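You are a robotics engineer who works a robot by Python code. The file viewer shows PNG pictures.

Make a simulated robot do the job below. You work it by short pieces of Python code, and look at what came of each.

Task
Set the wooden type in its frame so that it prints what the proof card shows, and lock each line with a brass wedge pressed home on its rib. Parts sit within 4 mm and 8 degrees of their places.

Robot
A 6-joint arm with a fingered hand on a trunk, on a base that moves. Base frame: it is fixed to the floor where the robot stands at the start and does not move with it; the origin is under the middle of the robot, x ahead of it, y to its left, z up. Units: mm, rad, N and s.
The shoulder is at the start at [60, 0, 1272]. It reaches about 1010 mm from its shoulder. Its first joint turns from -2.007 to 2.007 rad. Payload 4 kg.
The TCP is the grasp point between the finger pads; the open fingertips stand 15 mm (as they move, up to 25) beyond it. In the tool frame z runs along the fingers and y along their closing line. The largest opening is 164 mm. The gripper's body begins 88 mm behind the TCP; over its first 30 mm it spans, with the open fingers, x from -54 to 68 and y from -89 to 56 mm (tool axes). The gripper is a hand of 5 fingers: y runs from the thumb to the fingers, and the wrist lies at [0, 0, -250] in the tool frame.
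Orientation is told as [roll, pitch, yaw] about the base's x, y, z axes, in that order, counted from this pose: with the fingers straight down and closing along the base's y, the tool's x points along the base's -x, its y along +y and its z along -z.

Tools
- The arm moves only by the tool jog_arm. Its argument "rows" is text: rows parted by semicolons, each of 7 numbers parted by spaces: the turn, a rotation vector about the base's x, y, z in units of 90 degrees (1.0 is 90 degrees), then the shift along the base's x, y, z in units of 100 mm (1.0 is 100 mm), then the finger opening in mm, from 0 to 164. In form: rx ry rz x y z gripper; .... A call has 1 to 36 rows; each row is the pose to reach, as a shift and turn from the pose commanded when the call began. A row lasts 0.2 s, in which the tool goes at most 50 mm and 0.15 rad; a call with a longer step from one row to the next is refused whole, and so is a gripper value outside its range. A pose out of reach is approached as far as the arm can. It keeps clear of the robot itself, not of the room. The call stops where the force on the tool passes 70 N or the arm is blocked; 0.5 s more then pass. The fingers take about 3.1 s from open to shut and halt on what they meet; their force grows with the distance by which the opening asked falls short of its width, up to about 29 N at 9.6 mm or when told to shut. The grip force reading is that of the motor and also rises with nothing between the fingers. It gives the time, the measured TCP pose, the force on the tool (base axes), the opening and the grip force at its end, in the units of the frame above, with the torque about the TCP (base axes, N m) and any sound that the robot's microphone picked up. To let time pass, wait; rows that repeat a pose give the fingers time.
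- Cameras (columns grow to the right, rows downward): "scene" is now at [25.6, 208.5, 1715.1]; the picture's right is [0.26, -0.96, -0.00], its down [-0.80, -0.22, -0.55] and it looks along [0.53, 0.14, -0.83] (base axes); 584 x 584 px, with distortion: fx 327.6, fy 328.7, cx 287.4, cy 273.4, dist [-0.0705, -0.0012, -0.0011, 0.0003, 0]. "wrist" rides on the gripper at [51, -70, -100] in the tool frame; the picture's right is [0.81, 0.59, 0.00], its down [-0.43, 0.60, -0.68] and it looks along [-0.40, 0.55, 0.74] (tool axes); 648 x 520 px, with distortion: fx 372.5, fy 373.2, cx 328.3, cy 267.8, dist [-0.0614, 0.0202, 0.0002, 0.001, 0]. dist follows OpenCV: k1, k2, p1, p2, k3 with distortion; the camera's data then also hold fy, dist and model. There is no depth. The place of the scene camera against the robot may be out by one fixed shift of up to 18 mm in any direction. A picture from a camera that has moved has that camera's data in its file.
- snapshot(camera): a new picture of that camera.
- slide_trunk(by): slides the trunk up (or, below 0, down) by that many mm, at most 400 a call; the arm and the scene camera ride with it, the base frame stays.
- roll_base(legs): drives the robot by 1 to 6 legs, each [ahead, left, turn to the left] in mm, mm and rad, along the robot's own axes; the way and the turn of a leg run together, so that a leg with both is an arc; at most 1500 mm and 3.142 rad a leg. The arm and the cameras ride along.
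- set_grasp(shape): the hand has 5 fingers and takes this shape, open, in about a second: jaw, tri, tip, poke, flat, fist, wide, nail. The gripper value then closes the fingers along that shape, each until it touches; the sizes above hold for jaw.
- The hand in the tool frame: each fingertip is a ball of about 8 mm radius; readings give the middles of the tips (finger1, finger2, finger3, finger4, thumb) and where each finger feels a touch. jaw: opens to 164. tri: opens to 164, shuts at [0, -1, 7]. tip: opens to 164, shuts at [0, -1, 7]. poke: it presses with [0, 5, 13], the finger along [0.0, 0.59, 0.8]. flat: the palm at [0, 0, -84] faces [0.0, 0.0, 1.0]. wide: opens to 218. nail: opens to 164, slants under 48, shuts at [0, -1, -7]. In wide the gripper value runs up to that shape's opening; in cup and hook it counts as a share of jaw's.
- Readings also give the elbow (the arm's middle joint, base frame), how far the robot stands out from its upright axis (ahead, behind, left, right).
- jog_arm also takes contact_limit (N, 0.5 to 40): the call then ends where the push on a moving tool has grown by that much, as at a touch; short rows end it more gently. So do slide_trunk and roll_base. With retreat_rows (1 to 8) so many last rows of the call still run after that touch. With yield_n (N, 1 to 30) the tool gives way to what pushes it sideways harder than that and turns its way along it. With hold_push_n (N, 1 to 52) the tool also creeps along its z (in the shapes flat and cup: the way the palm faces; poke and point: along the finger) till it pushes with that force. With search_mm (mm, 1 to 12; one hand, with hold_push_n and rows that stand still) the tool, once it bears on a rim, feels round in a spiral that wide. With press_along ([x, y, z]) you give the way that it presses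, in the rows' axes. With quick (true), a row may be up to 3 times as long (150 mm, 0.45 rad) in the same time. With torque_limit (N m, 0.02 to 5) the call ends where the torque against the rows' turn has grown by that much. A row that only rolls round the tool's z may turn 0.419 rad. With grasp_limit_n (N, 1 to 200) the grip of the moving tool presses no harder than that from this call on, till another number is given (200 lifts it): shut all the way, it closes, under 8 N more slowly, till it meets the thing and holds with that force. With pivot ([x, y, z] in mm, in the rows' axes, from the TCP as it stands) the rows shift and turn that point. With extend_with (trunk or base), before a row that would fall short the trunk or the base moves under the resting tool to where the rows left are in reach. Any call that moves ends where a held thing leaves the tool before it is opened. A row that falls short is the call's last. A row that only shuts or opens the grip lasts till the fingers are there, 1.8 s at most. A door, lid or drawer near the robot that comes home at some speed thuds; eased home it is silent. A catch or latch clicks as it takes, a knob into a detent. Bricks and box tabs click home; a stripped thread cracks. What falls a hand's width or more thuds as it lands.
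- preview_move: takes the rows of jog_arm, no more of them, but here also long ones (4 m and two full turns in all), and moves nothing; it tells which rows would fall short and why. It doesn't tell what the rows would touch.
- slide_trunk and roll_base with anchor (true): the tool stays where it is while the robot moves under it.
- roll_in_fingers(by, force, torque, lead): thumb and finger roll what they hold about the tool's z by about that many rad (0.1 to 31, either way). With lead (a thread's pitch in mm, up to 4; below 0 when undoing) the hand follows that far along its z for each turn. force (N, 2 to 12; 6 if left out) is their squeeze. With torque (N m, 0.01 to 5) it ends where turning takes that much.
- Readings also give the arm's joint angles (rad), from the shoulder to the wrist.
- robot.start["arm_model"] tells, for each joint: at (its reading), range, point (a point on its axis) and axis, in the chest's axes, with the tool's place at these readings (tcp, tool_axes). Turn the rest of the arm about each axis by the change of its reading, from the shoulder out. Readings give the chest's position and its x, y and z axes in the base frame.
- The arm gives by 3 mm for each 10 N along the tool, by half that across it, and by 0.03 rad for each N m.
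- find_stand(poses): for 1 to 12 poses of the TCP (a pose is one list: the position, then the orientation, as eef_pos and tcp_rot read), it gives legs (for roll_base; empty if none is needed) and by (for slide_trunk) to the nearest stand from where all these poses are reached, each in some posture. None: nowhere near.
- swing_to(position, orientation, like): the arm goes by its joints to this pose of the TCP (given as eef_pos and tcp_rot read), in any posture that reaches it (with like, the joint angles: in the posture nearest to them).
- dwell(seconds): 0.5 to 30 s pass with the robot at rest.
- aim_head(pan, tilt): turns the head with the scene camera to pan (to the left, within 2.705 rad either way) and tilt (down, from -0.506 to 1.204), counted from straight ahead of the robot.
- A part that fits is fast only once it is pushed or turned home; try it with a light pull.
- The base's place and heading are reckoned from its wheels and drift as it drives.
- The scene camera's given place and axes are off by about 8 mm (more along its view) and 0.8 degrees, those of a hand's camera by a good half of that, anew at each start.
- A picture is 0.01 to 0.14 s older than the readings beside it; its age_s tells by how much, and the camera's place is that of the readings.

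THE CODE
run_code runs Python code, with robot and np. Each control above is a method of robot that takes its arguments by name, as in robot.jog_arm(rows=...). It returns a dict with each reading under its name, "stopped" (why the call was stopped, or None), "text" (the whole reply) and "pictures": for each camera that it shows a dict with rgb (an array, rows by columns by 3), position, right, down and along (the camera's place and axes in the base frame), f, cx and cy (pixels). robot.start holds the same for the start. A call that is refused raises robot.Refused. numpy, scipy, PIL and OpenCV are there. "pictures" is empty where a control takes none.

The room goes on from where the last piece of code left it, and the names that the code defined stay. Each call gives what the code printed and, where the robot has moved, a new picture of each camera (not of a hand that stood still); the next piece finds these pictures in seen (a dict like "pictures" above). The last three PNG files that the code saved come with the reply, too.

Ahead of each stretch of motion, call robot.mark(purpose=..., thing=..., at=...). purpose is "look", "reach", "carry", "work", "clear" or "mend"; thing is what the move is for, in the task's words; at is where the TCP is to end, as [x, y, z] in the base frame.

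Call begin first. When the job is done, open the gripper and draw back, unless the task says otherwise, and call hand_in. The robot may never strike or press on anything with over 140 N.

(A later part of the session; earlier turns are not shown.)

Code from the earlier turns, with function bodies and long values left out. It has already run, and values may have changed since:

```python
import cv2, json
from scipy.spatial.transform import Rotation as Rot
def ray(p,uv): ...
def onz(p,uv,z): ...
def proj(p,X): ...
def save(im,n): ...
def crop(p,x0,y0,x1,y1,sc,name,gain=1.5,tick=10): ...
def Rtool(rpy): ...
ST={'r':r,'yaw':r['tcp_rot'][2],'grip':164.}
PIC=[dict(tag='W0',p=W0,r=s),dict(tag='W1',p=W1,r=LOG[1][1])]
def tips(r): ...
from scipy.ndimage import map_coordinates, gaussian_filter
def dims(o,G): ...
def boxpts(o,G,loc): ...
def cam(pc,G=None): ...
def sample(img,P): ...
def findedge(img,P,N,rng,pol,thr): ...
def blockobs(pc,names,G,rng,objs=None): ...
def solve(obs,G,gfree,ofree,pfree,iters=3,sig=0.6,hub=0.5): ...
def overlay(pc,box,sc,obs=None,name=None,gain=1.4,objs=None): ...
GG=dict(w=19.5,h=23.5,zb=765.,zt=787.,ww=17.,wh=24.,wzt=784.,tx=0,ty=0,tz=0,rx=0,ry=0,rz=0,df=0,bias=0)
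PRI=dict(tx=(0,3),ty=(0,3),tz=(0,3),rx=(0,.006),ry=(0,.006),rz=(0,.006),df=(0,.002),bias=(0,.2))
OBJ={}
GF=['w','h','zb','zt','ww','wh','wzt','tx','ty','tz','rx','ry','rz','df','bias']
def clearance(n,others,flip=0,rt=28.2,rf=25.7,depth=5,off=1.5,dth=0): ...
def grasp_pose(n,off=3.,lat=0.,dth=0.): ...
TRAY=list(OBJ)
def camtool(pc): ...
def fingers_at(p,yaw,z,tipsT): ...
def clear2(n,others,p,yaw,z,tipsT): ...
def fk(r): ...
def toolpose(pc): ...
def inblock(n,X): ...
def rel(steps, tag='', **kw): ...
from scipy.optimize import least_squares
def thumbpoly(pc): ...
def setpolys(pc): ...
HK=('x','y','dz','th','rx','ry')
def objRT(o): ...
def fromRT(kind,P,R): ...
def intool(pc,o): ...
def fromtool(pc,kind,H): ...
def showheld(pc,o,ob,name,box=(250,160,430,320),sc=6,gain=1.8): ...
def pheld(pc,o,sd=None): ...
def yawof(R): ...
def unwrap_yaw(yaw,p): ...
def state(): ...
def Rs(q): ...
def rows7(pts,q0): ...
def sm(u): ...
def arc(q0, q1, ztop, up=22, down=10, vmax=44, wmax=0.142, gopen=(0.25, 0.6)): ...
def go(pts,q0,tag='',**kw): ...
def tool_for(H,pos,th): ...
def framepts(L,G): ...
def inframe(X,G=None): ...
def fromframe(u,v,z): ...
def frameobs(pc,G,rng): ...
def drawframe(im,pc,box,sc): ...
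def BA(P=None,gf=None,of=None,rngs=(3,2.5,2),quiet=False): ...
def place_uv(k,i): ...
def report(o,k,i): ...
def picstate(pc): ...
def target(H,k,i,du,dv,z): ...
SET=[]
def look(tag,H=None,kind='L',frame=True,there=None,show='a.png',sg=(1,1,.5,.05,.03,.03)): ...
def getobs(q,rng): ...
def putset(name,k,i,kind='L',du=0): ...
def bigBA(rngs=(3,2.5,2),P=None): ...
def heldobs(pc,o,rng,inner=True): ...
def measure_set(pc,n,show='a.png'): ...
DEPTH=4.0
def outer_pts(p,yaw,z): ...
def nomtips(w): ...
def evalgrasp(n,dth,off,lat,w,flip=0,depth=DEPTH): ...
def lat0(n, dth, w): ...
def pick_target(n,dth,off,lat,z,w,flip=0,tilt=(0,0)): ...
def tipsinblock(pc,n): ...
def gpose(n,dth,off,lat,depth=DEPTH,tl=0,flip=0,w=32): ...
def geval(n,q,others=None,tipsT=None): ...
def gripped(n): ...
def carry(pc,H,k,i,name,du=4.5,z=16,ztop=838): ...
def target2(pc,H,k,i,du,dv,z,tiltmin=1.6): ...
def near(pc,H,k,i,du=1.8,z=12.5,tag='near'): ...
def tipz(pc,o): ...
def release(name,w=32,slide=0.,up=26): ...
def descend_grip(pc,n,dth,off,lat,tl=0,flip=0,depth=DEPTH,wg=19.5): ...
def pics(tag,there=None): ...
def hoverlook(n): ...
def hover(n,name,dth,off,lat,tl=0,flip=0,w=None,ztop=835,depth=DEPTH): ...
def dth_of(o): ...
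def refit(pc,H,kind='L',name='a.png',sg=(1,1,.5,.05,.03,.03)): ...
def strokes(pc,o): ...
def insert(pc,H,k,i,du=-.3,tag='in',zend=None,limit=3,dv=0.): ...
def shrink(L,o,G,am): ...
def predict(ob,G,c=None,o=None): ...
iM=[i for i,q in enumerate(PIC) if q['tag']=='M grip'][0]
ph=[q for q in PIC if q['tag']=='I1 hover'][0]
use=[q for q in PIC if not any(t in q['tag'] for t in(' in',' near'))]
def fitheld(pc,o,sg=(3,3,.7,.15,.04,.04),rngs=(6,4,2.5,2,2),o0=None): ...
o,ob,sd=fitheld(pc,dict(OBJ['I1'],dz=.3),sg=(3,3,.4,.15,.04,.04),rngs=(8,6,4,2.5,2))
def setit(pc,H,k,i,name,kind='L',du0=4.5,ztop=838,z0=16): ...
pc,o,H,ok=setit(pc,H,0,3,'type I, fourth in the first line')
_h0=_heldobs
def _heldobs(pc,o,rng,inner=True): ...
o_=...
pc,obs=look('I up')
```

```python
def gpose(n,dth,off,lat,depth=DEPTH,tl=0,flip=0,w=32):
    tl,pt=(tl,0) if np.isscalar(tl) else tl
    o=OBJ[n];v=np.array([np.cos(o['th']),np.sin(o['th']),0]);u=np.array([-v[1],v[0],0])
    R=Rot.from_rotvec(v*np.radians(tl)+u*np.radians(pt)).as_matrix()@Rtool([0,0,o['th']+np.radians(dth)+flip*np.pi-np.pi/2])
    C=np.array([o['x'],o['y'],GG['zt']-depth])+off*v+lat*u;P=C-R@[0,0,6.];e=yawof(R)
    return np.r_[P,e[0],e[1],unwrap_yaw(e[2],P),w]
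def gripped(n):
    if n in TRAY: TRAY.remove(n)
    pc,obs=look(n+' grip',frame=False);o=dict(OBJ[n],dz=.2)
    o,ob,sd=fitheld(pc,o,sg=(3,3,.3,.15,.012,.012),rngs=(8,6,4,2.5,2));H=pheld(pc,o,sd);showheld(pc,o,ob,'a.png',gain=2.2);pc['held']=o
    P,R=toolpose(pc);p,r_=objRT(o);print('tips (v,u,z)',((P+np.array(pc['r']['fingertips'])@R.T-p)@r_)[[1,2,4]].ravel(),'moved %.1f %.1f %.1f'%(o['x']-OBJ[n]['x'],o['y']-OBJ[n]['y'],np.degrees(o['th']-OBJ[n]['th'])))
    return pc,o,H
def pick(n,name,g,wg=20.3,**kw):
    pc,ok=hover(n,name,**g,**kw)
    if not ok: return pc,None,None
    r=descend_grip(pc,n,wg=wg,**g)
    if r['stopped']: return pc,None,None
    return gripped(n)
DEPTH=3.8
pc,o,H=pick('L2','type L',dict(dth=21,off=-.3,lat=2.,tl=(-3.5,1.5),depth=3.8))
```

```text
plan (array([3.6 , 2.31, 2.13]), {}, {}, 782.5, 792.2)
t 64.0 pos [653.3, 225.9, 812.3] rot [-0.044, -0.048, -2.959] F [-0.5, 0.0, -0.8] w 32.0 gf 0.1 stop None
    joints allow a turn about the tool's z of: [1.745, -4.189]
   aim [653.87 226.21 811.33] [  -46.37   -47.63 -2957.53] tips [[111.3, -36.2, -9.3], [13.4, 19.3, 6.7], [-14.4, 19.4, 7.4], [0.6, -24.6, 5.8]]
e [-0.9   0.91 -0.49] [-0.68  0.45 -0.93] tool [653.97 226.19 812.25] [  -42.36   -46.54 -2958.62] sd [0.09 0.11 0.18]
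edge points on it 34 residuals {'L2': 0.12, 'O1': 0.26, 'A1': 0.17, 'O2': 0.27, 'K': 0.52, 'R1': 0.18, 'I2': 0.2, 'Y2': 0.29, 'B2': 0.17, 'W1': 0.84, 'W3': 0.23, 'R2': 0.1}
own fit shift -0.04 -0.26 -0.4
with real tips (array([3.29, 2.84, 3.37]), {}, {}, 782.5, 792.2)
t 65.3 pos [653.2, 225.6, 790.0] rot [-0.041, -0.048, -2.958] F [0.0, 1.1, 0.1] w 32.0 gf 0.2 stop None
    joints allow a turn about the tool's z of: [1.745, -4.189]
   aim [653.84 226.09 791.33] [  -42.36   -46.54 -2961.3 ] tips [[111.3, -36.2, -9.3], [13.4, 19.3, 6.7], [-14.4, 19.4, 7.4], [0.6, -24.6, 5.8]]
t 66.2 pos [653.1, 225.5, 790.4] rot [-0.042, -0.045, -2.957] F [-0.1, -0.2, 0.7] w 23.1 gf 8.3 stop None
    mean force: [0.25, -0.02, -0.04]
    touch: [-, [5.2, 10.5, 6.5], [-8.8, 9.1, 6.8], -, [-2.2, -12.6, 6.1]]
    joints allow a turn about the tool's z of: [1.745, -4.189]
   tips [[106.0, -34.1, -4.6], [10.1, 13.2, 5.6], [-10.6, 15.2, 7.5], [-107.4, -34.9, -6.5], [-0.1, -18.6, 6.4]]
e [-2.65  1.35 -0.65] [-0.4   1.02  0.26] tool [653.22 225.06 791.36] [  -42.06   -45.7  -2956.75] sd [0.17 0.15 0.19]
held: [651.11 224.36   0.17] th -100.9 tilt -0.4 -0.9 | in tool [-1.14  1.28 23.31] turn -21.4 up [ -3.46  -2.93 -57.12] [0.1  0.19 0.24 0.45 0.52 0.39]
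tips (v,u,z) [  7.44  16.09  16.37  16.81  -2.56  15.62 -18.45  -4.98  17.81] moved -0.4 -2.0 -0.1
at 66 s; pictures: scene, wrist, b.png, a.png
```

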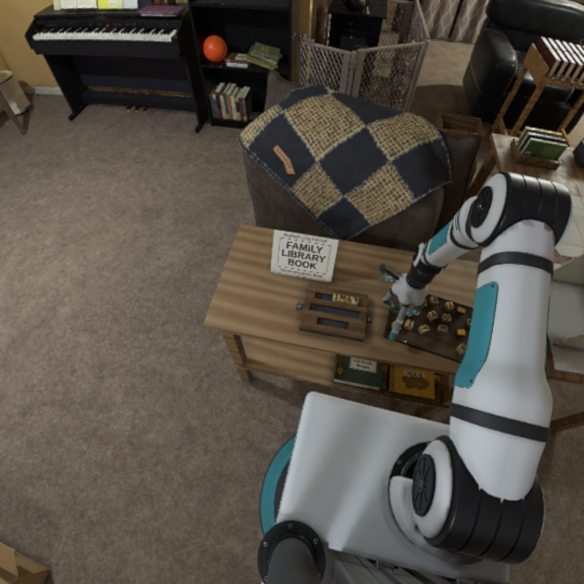

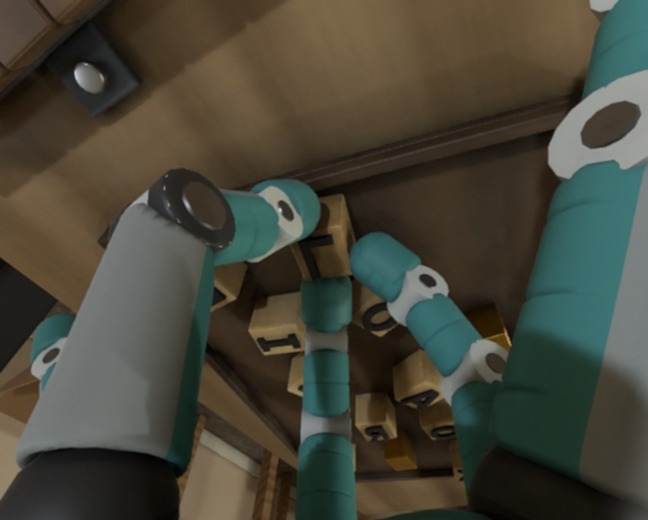

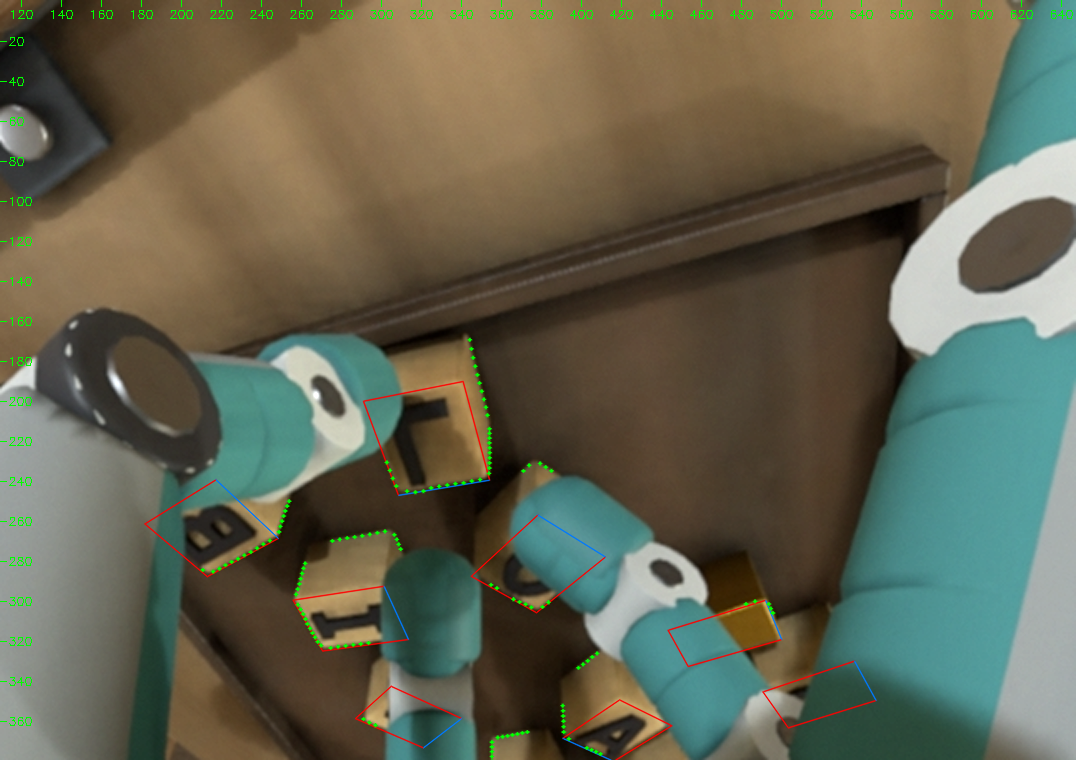

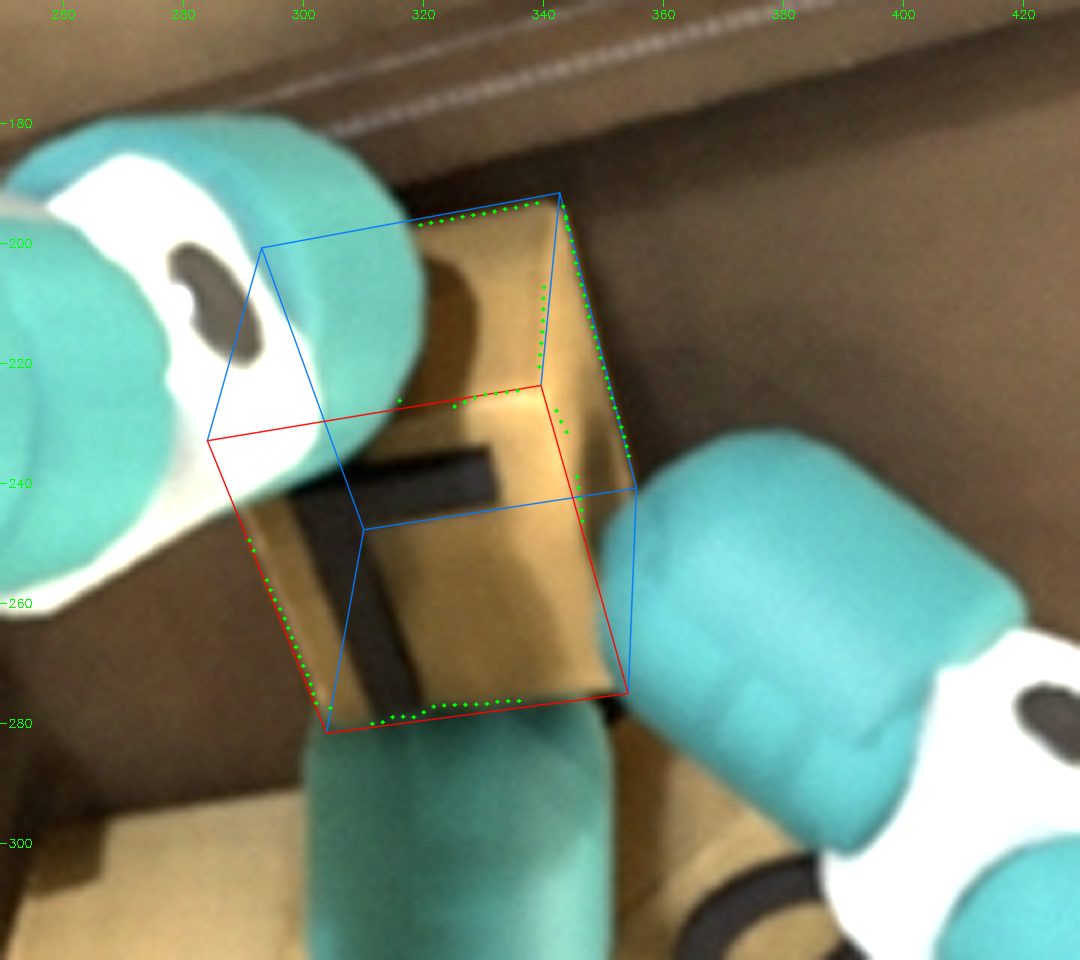

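```python
pc,o,H,ok=setit(pc,H,0,4,'type L, fifth in the first line');print(ok,ST['r']['fingertips'])
def outerinfo(pc):
    P,R=toolpose(pc);print('outer tips (u,v,z over floor)',inframe(P+np.array(pc['r']['fingertips'])[[0,3]]@R.T).ravel())
outerinfo(pc)
```

```text
t 70.3 pos [640.2, 451.7, 807.8] rot [-0.058, -0.057, -1.148] F [0.0, -1.4, -0.5] w 22.7 gf 6.4 stop None
    touch: [-, [4.3, 12.0, 5.6], [-8.9, 9.8, 6.3], -, [-2.3, -12.3, 5.6]]
    joints allow a turn about the tool's z of: [2.793, -3.142]
   aim [640.09 450.46 810.29] [  -51.27   -60.43 -1144.58] tips [[98.7, -31.5, 1.1], [10.4, 13.5, 6.1], [-10.8, 15.4, 5.5], [-0.2, -19.0, 5.8]]
e [-0.27 -0.44  0.51] [ 0.56 -0.19 -1.54] tool [640.98 451.69 808.84] [  -56.88   -54.79 -1149.87] sd [0.05 0.16 0.12]
held: [641.98 449.2   17.65] th 2.2 tilt -0.6 -0.1 | in tool [-1.4   1.22 23.35] turn -21.9 up [ -2.58  -3.07 -57.16] [0.23 0.09 0.29 0.47 0.44 0.6 ]
bottom: du 5.49 dv 0.81 z 14.52  dth -0.72 tilt -0.59 -0.06
t 71.2 pos [639.6, 448.6, 806.6] rot [-0.054, -0.059, -1.136] F [0.3, 0.7, -0.6] w 22.8 gf 6.7 stop None
    touch: [-, [4.1, 12.1, 6.3], [-8.6, 9.7, 6.0], -, [-1.6, -13.1, 6.1]]
    joints allow a turn about the tool's z of: [2.793, -2.967]
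   aim [640.33 448.05 806.83] [  -56.88   -54.79 -1137.31] tips [[98.7, -31.5, 1.1], [10.4, 13.5, 6.1], [-10.8, 15.4, 5.5], [-0.2, -19.0, 5.8]]
e [-1.35 -0.93 -1.45] [0.19 0.09 0.09] tool [639.58 447.95 806.98] [  -54.5    -57.15 -1134.65] sd [0.05 0.14 0.11]
held: [640.73 445.42  15.77] th 3.1 tilt -0.8 -0.2 | in tool [-1.45  1.25 23.37] turn -21.9 up [ -2.44  -2.94 -57.17] [0.2  0.08 0.24 0.42 0.4  0.6 ]
bottom: du 1.77 dv -0.63 z 12.64  dth 0.15 tilt -0.83 -0.19
zend 2.700967706715449
t 72.2 pos [639.8, 445.2, 797.5] rot [-0.056, -0.059, -1.134] F [0.8, -0.3, 0.7] w 22.8 gf 6.5 stop None
    touch: [-, [3.7, 11.6, 5.9], [-9.0, 10.3, 6.0], -, [-1.4, -12.6, 6.1]]
    joints allow a turn about the tool's z of: [2.793, -2.967]
   aim [640.3  446.52 797.04] [  -54.5    -57.15 -1137.23] tips [[98.7, -31.5, 1.1], [10.4, 13.5, 6.1], [-10.8, 15.4, 5.5], [-0.2, -19.0, 5.8]]
e [-0.71 -1.    0.92] [ 0.62 -0.21 -0.96] tool [640.1  446.29 797.62] [  -54.52   -56.98 -1135.28] sd [0.05 0.12 0.12]
held: [641.27 443.69   6.41] th 2.7 tilt -1.4 -0.1 | in tool [-1.52  1.23 23.39] turn -22.2 up [ -1.94  -2.62 -57.21] [0.31 0.09 0.27 0.54 0.42 0.62]
bottom: du 0.02 dv -0.19 z 3.27  dth -0.24 tilt -1.41 -0.10
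True [[98.7, -31.5, 1.1], [10.4, 13.5, 6.1], [-10.8, 15.4, 5.5], [-89.9, -28.6, 5.4], [-0.2, -19.0, 5.8]]
outer tips (u,v,z over floor) [184.09 -23.24  21.56  10.27  49.87  27.86]
at 72 s; pictures: scene, wrist, a.png, b.png, c.png
```

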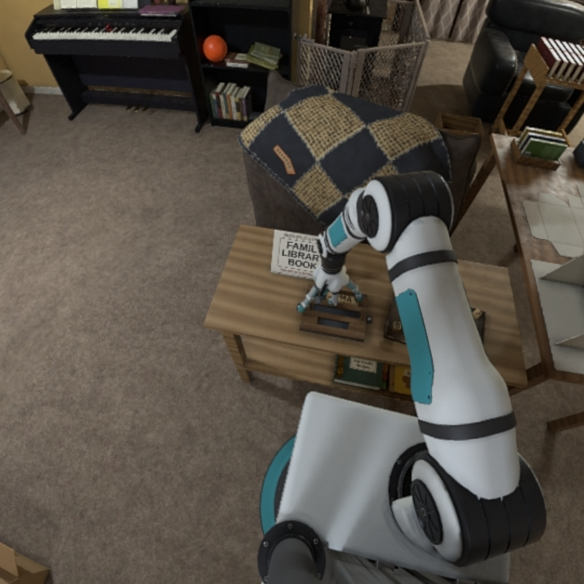

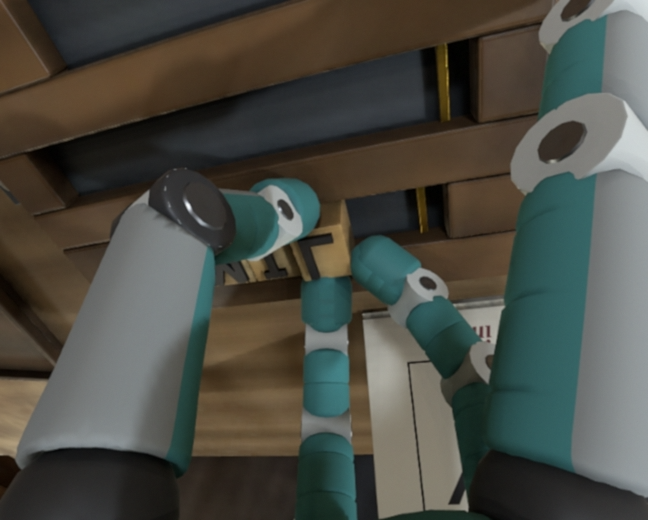

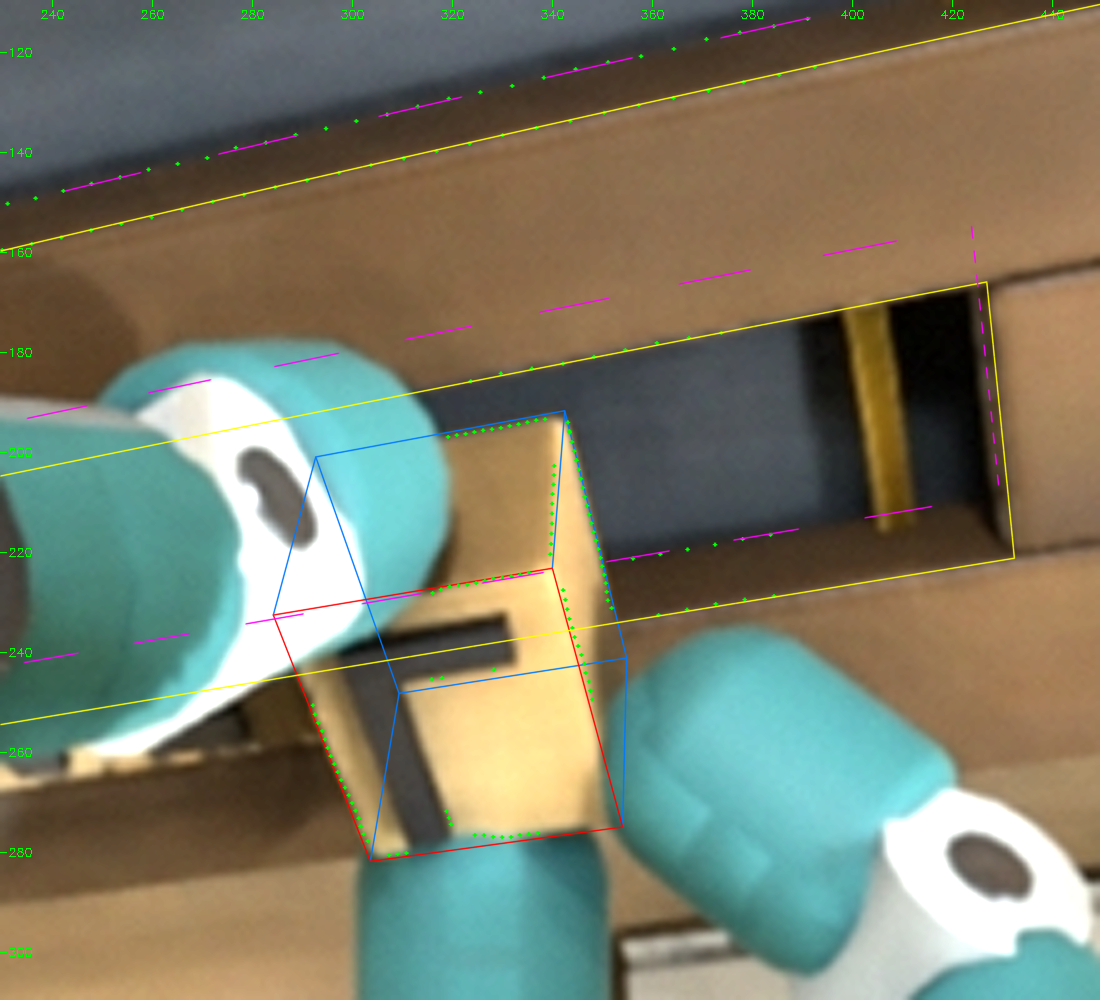

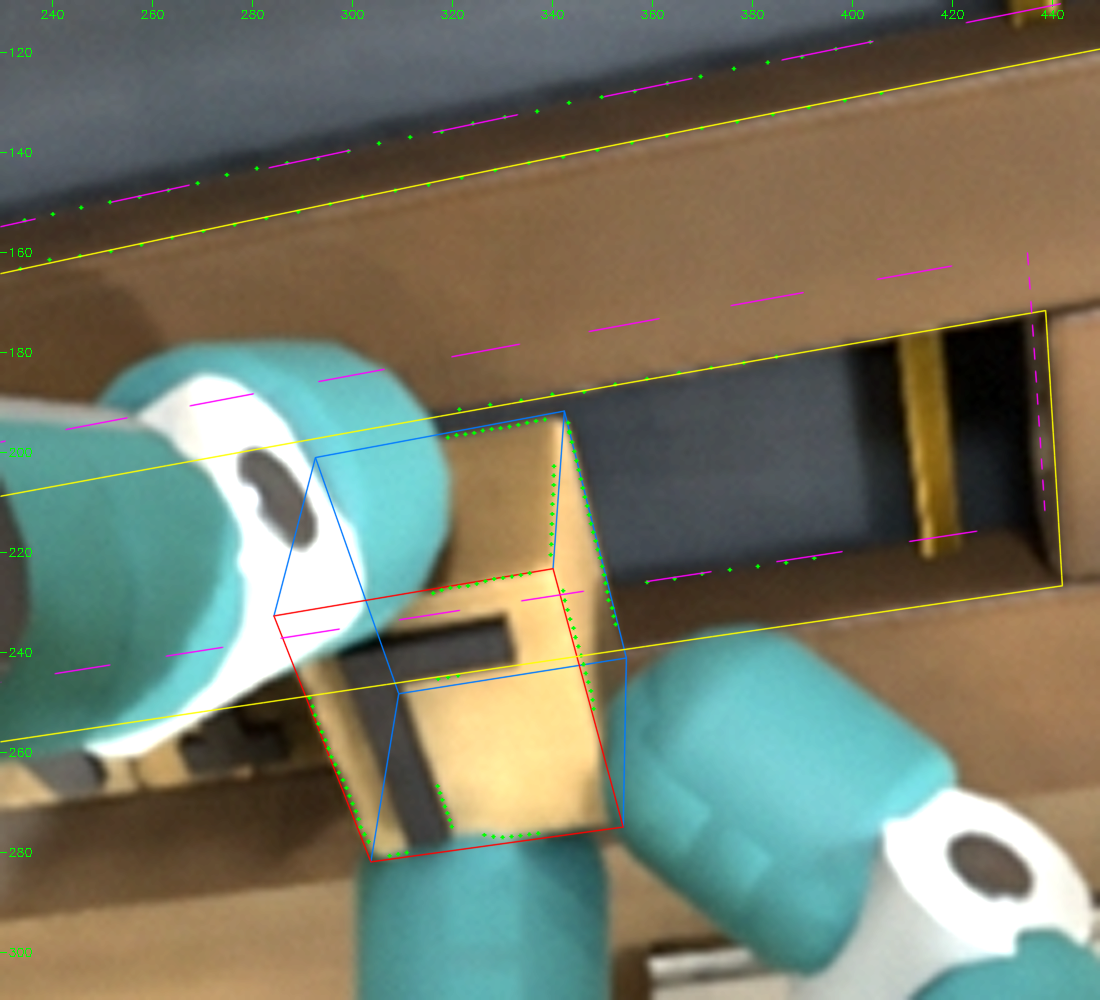

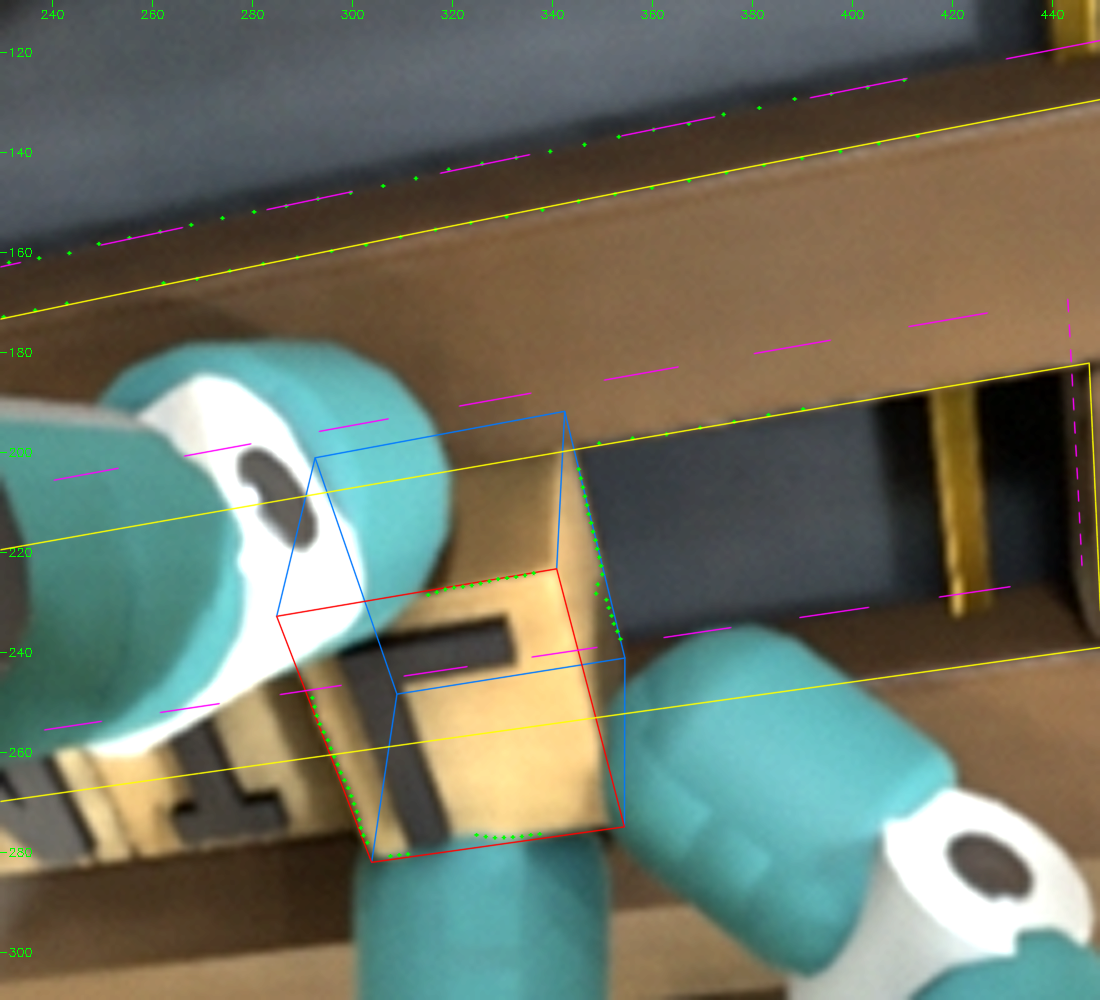

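```python
r=release('type L',32)
putset('sL',0,4,du=0)
pc,obs=look('L up');measure_set(pc,'sL',show=None)
def fortho(pc,z,u0,u1,v0,v1,sc=10,gain=1.8,step=5):
    c=cam(pc);us=u1-(np.arange(int((u1-u0)*sc))+.5)/sc;vs=v1-(np.arange(int((v1-v0)*sc))+.5)/sc;U,V=np.meshgrid(us,vs)
    c_,s_=np.cos(GG['fth']),np.sin(GG['fth']);X=np.c_[(GG['fx']+V*c_-U*s_).ravel(),(GG['fy']+V*s_+U*c_).ravel(),np.full(U.size,GG['zs']+z)]
    uv=proj(c,X).astype(np.float32);d=X-c['position'];uv[(d@c['along'])/np.linalg.norm(d,axis=1)<.55]=-99
    im=cv2.remap(pc['p']['rgb'],uv[:,0].reshape(U.shape),uv[:,1].reshape(U.shape),cv2.INTER_CUBIC)
    im=np.clip(im*float(gain),0,255).astype(np.uint8)
    if step:
        for u in range(int(np.ceil(u0/step))*step,int(u1),step):
            x=int((u1-u)*sc);cv2.line(im,(x,0),(x,10),(0,255,0),1);cv2.putText(im,str(u),(x-12,22),0,.4,(0,255,0),1)
        for v in range(int(np.ceil(v0/step))*step,int(v1),step):
            y=int((v1-v)*sc);cv2.line(im,(0,y),(10,y),(0,255,0),1);cv2.putText(im,str(v),(12,y+4),0,.4,(0,255,0),1)
    return im
save(fortho(pc,3,105,175,-20,65,12,2.2),'a.png');print(inframe(cam(pc)['position']))
# profiles along the slots
for q in [x for x in PIC if x['tag'] in('A up','M up','I up','L up')]:
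    c=cam(q);print(q['tag'],inframe(c['position']))
    for k in(0,1):
        for z,chn in((3,'rib'),(9.6,'end')):
            uL=[150,160][k];us=np.arange(uL-16,uL+5,.1);X=np.array([[fromframe(u,[44.1,0][k]+v,z) for u in us] for v in range(-2,9,2)])
            uv=proj(c,X.reshape(-1,3)).reshape(len(X),-1,2);rgb=q['p']['rgb'].astype(float)
            I=sample(rgb[...,0]-rgb[...,2] if chn=='rib' else rgb[...,0],uv).mean(0);g_=np.gradient(gaussian_filter(I,3))
            from scipy.signal import find_peaks
            pk=find_peaks(np.abs(g_),height=.5)[0];print('  ',k,chn,[(round(us[j],1),round(g_[j],1)) for j in pk].__repr__().replace('np.float64',''))
```

```text
t 74.2 pos [640.1, 445.7, 823.3] rot [-0.054, -0.059, -1.135] F [-0.1, 0.3, 0.3] w 32.0 gf 0.1 stop None
    joints allow a turn about the tool's z of: [2.793, -2.967]
   tips [[109.2, -35.9, -8.1], [14.4, 18.7, 6.9], [-13.9, 18.8, 5.5], [-111.5, -36.8, -11.4], [-0.1, -23.4, 5.7]]
e [-0.51  0.55  0.15] [ 0.52 -0.58 -0.5 ] tool [640.19 445.92 823.8 ] [  -52.15   -57.41 -1134.83] sd [0.07 0.14 0.13]
bottom: du -0.38 dv -0.61 z -0.07  dth -0.86 tilt -0.36 -0.13
[133.39 -38.34 154.96]
A up [ 56.91 -45.7  151.88]
   0 rib [((139.4), (3.4)), ((142.7), (-4.1))]
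   0 end [((135.9), (4.5)), ((138.9), (-4.9)), ((146.3), (1.6)), ((147.8), (1.9)), ((149.5), (1.1)), ((151.0), (-0.7)), ((154.3), (-1.0))]
   1 rib [((147.9), (1.1)), ((150.0), (6.6)), ((153.0), (-8.0)), ((155.7), (-0.9))]
   1 end [((146.0), (11.6)), ((148.7), (-13.5)), ((151.3), (2.9)), ((152.8), (-0.6)), ((160.1), (0.9))]
M up [ 87.55 -42.04 151.3 ]
   0 rib [((139.5), (3.9)), ((142.8), (-4.6)), ((148.7), (0.6)), ((153.7), (1.3))]
   0 end [((137.3), (5.8)), ((140.4), (-5.2)), ((145.8), (0.6)), ((148.1), (0.9)), ((150.3), (3.5))]
   1 rib [((150.0), (5.7)), ((153.1), (-7.8)), ((164.0), (1.2))]
   1 end [((144.6), (-0.6)), ((147.4), (9.2)), ((149.1), (0.9)), ((150.2), (-12.7)), ((153.0), (-0.6)), ((155.3), (0.5)), ((160.6), (4.6)), ((162.1), (1.9))]
I up [108.83 -44.15 149.93]
   0 rib [((139.1), (5.1)), ((142.7), (-3.9)), ((148.6), (0.8)), ((152.3), (1.3))]
   0 end [((137.8), (7.7)), ((138.9), (-3.0)), ((141.1), (-4.1)), ((147.0), (1.0)), ((150.1), (3.3))]
   1 rib [((149.7), (4.9)), ((152.9), (-6.5)), ((162.7), (1.3))]
   1 end [((144.9), (-0.6)), ((147.9), (7.1)), ((149.9), (1.9)), ((150.9), (-10.6)), ((154.2), (-0.6)), ((156.3), (0.7)), ((158.2), (0.7)), ((160.3), (4.6)), ((161.8), (1.3))]
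L up [133.39 -38.34 154.96]
   0 rib [((139.3), (4.2)), ((142.6), (-3.7)), ((149.1), (1.0)), ((150.9), (1.6))]
   0 end [((135.0), (-0.9)), ((139.1), (5.8)), ((140.2), (-2.0)), ((142.3), (-3.9)), ((146.8), (-0.6)), ((148.4), (3.0)), ((150.2), (3.1))]
   1 rib [((149.6), (4.9)), ((153.0), (-5.8)), ((159.1), (0.9)), ((161.4), (1.6))]
   1 end [((144.6), (-1.7)), ((149.0), (6.3)), ((151.1), (2.5)), ((152.1), (-9.4)), ((155.6), (-0.5)), ((158.1), (2.0)), ((160.3), (4.3)), ((161.7), (1.0))]
at 74 s; pictures: scene, wrist, a.png
```

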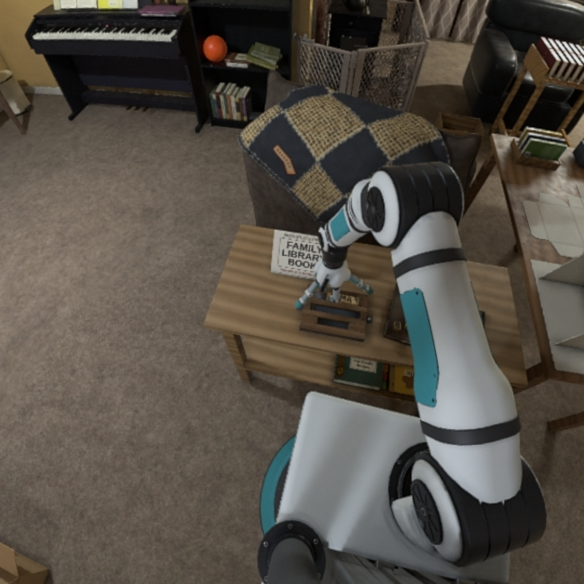

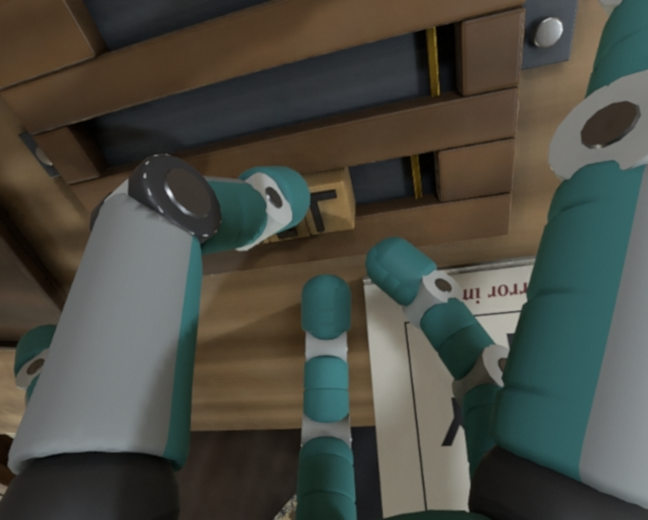

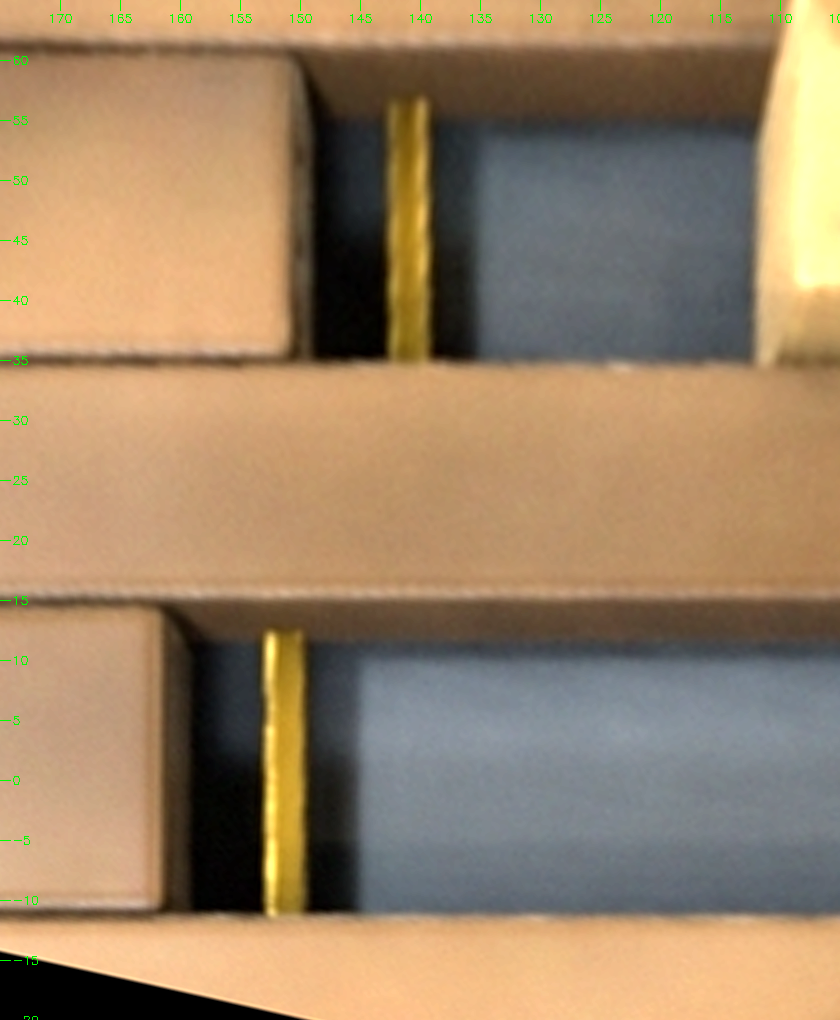

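```python
for n in TRAY:
    row=[]
    for flip in(0,1):
        for dth in(16,21,26):
            sg_=-1 if flip else 1;lat=(2.3 if OBJ[n]['kind']=='L' else .5)
            a_=geval(n,gpose(n,sg_*dth,-.2*sg_,lat,3.5,0,flip,31),TRAY)
            row.append('%s%d %s|%s'%('f' if flip else '',dth,','.join('%s %.1f'%(m,v) for m,v in a_[1].items() if v<1),','.join('%s %.0f'%(m,v) for m,v in a_[2].items() if v<1)))
    print(n,round(OBJ[n]['x']),round(OBJ[n]['y']),round(np.degrees(OBJ[n]['th'])),'   '.join(row))
print(geval('Y2',gpose('Y2',21,-.3,2,3.8,(-4.5,1.5))))
# card
crop(seen['scene'],260,215,400,345,7,'a.png')
c=cam(pc);print(onz(c,[(364,281),(533,259)],765))
```

```text
B1 714 111 11 16 |O1 -1   21 |I2 -0   26 |I2 -3   f16 W1 -1.7|   f21 W1 -3.1|   f26 W1 -4.4|
Y1 706 60 197 16 O2 -2.0,W2 -7.6|   21 O2 -0.9,W2 -7.9|   26 O2 0.8,W2 -8.1|   f16 O2 -1.4|   f21 O2 -2.3|   f26 O2 -2.2|
L1 702 -29 -33 16 K 0.4|   21 K 0.2|   26 K 0.8|   f16 K 0.6|   f21 K 0.9|   f26 |
O1 660 185 29 16 |B1 -1   21 |B1 -4   26 |B1 -5   f16 |B1 -3   f21 |B1 -1   f26 |
A1 658 114 211 16 O2 -3.7,W1 -0.1|B2 0   21 O2 -3.9,W1 0.8|I2 -4   26 O2 -4.1|I2 -1   f16 W1 0.9|K -5,I2 -3   f21 W1 0.1|K -0,B2 -0   f26 W1 0.1|
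O2 660 70 5 16 Y1 -3.0,R1 -0.1|Y2 -2   21 Y1 -3.4|Y2 -4   26 Y1 -2.4|L1 -4   f16 Y1 -3.7|   f21 Y1 -3.1,R1 -0.3|   f26 Y1 -1.9,A1 -0.5,R1 -2.3|
K 660 -5 82 16 |   21 |   26 |   f16 |   f21 |   f26 |
R1 619 81 87 16 |Y1 -0   21 |   26 |   f16 |   f21 |Y1 -1   f26 |Y1 -4
I2 609 185 -10 16 |   21 |   26 |R1 -4   f16 B2 -4.5|   f21 B2 -4.8|   f26 B2 -4.9|
Y2 603 141 -60 16 |   21 |   26 |   f16 I2 -2.5|W1 -1   f21 I2 -2.0|B1 -2   f26 I2 -1.0|B1 -5
B2 594 224 9 16 |Y2 -0   21 |   26 |   f16 |   f21 |Y2 -1   f26 |Y2 -1
W1 695 144 5 16 A1 0.2|W2 -2   21 A1 -0.5|W2 -0   26 A1 -0.6|B2 -2   f16 A1 -0.1|W2 -1   f21 A1 0.7|Y1 1,W2 -2   f26 |W2 -2
W2 697 24 81 16 Y1 -4.4|   21 Y1 -5.8|   26 Y1 -7.2|   f16 Y1 -5.9,K -2.1|R1 -4   f21 Y1 -4.4,K -0.2|   f26 Y1 -3.1|
W3 618 26 93 16 |   21 |   26 |   f16 |   f21 |   f26 |
R2 566 23 40 16 |   21 |   26 |   f16 |   f21 |   f26 |
(array([3.57, 2.31, 2.13]), {}, {}, 781.1, 794.0)
[[710.23 450.59 765.  ]
 [704.56 544.54 765.  ]]
at 74 s; pictures: a.png
```

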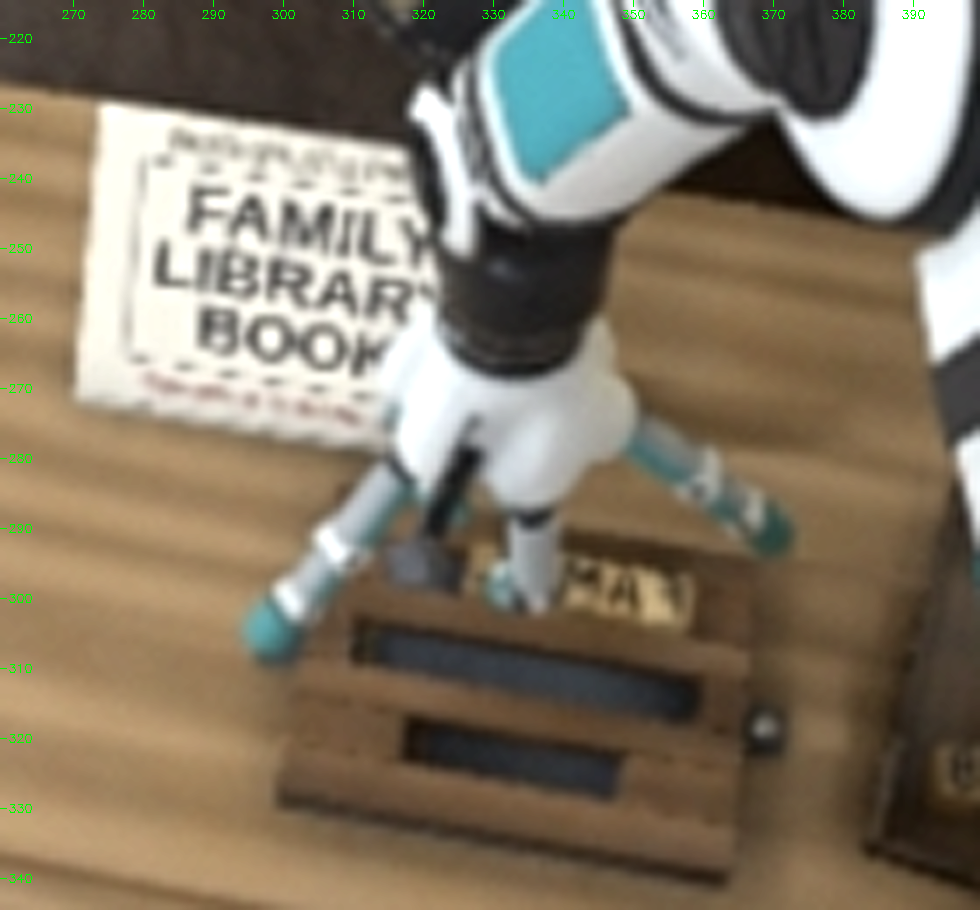

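```python
pc,o,H=pick('Y2','type Y',dict(dth=21,off=-.3,lat=2.,tl=(-5,1.5),depth=3.8))
```

```text
plan (array([3.55, 2.31, 2.13]), {}, {}, 780.4, 794.9)
t 76.6 pos [606.5, 142.0, 809.5] rot [-0.058, -0.071, -2.245] F [0.2, -0.4, -0.2] w 32.0 gf 0.0 stop None
    joints allow a turn about the tool's z of: [2.443, -3.491]
   aim [605.49 142.42 811.32] [  -55.81   -72.05 -2244.71] tips [[109.2, -35.9, -8.1], [14.4, 18.7, 6.9], [-13.9, 18.8, 5.5], [-0.1, -23.4, 5.7]]
e [-2.06  0.48 -0.93] [ 1.17  0.83 -1.02] tool [605.76 143.11 810.05] [  -58.66   -69.65 -2244.85] sd [0.05 0.04 0.1 ]
edge points on it 23 residuals {'L1': 0.21, 'O1': 0.07, 'A1': 0.12, 'O2': 0.18, 'K': 0.44, 'I2': 0.16, 'Y2': 0.64, 'B2': 0.25, 'W1': 0.26, 'W2': 0.51, 'W3': 0.24, 'R2': 0.28}
own fit shift 1.26 -2.17 0.6
at 77 s; pictures: scene, wrist, b.png
```

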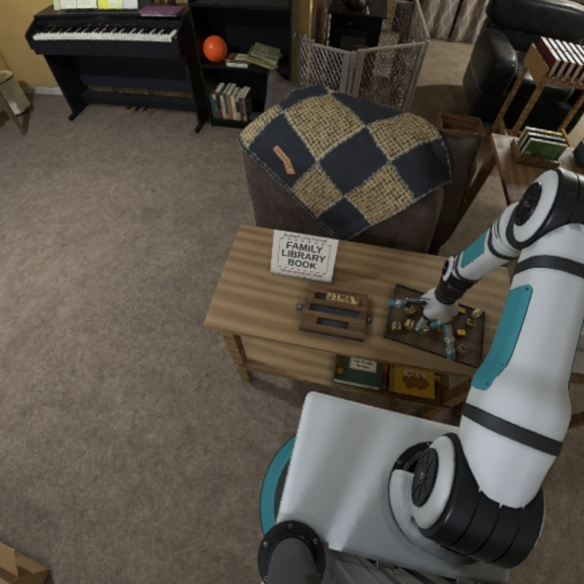

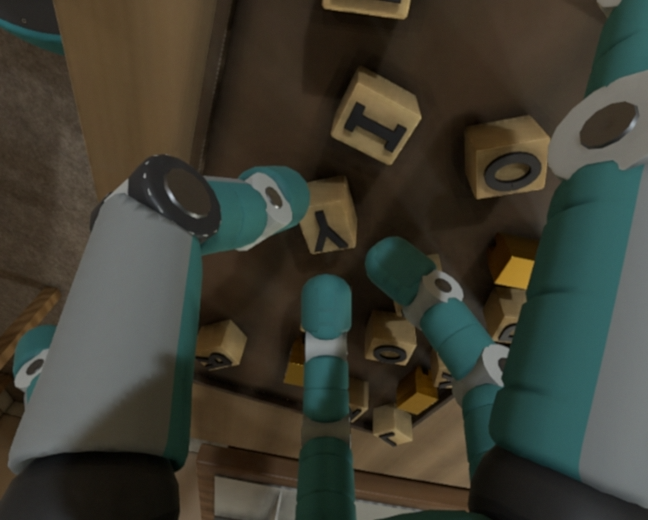

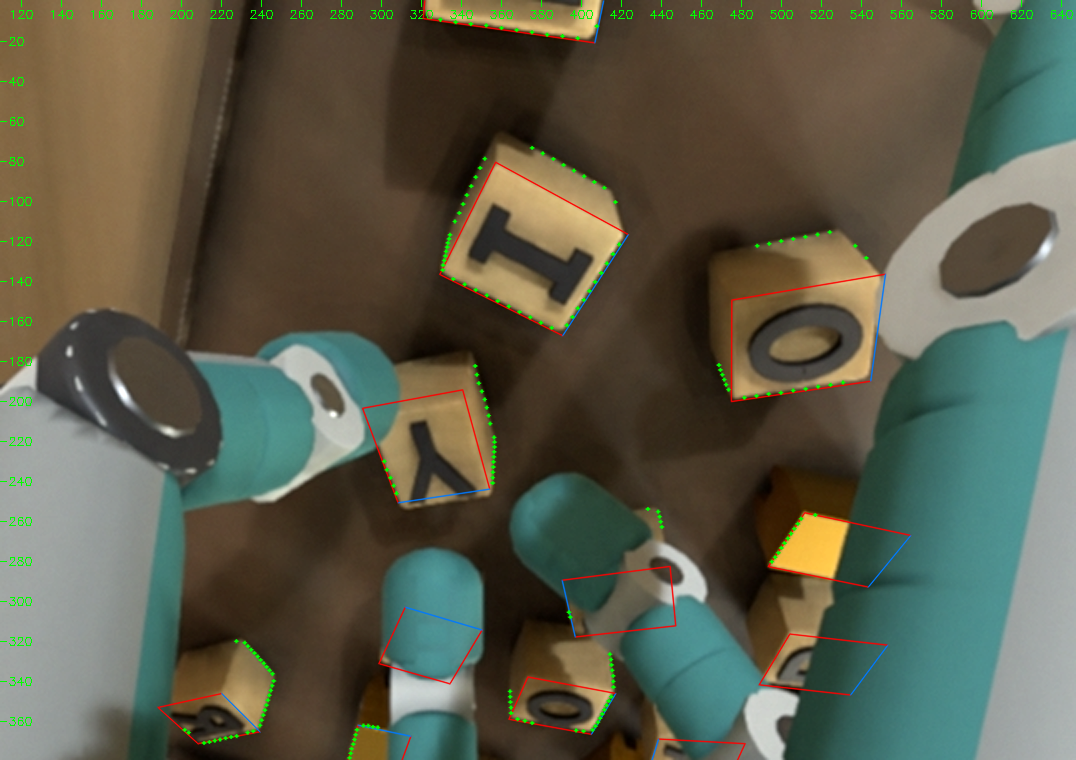

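```python
def accept(pc,n):
    OBJ[n+'o']=dict(OBJ[n])
    for q in PIC[:-1]: q['there']=[n+'o' if m==n else m for m in q['there']]
    o,ob,sd=fitheld(pc,dict(OBJ[n]),sg=(3,3,.05,.1,.002,.002),rngs=(7,5,3,2,2));print('new',o['x']-OBJ[n]['x'],o['y']-OBJ[n]['y'],np.degrees(o['th']-OBJ[n]['th']))
    OBJ[n].update(x=o['x'],y=o['y'],th=o['th']);showheld(pc,o,ob,'b.png')
accept(pc,'Y2')
r=descend_grip(pc,'Y2',wg=20.3,dth=21,off=-.3,lat=2.,tl=(-5,1.5),depth=3.8)
if not r['stopped']: pc,o,H=gripped('Y2')
```

```text
new 1.2639687942769342 -2.1825025334547945 0.6100052184340526
with real tips (array([3.9 , 2.15, 1.99]), {}, {}, 780.4, 794.9)
t 77.9 pos [606.8, 139.8, 791.8] rot [-0.06, -0.073, -2.236] F [-0.4, -0.2, -0.7] w 32.0 gf 0.1 stop None
    joints allow a turn about the tool's z of: [2.443, -3.491]
   aim [606.74 140.23 791.32] [  -58.66   -69.65 -2234.06] tips [[109.2, -35.9, -8.1], [14.4, 18.7, 6.9], [-13.9, 18.8, 5.5], [-0.1, -23.4, 5.7]]
t 79.0 pos [606.8, 139.9, 792.0] rot [-0.059, -0.07, -2.239] F [-0.2, -0.5, -0.1] w 23.4 gf 7.0 stop None
    mean force: [-0.06, 0.0, 0.05]
    touch: [-, [3.9, 9.4, 5.7], [-9.1, 10.9, 5.7], -, [-2.4, -11.6, 5.2]]
    joints allow a turn about the tool's z of: [2.443, -3.491]
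   tips [[101.6, -32.5, 0.2], [9.8, 10.7, 5.1], [-11.7, 16.1, 7.1], [-104.7, -34.3, -5.2], [0.4, -17.9, 3.7]]
e [-1.23 -0.15  0.38] [0.41 1.36 0.91] tool [606.66 140.63 792.03] [  -60.19   -70.18 -2234.93] sd [0.03 0.04 0.1 ]
held: [605.02 137.95   0.14] th -60.2 tilt -0.0 0.1 | in tool [-1.44  1.81 24.06] turn -22.1 up [ -3.92  -3.33 -57.07] [0.09 0.21 0.27 0.5  0.63 0.45]
tips (v,u,z) [  4.54  15.31  17.6   17.57  -2.72  16.76 -18.37  -3.91  21.3 ] moved 0.4 -0.9 -1.1
at 79 s; pictures: scene, wrist, b.png, a.png
```

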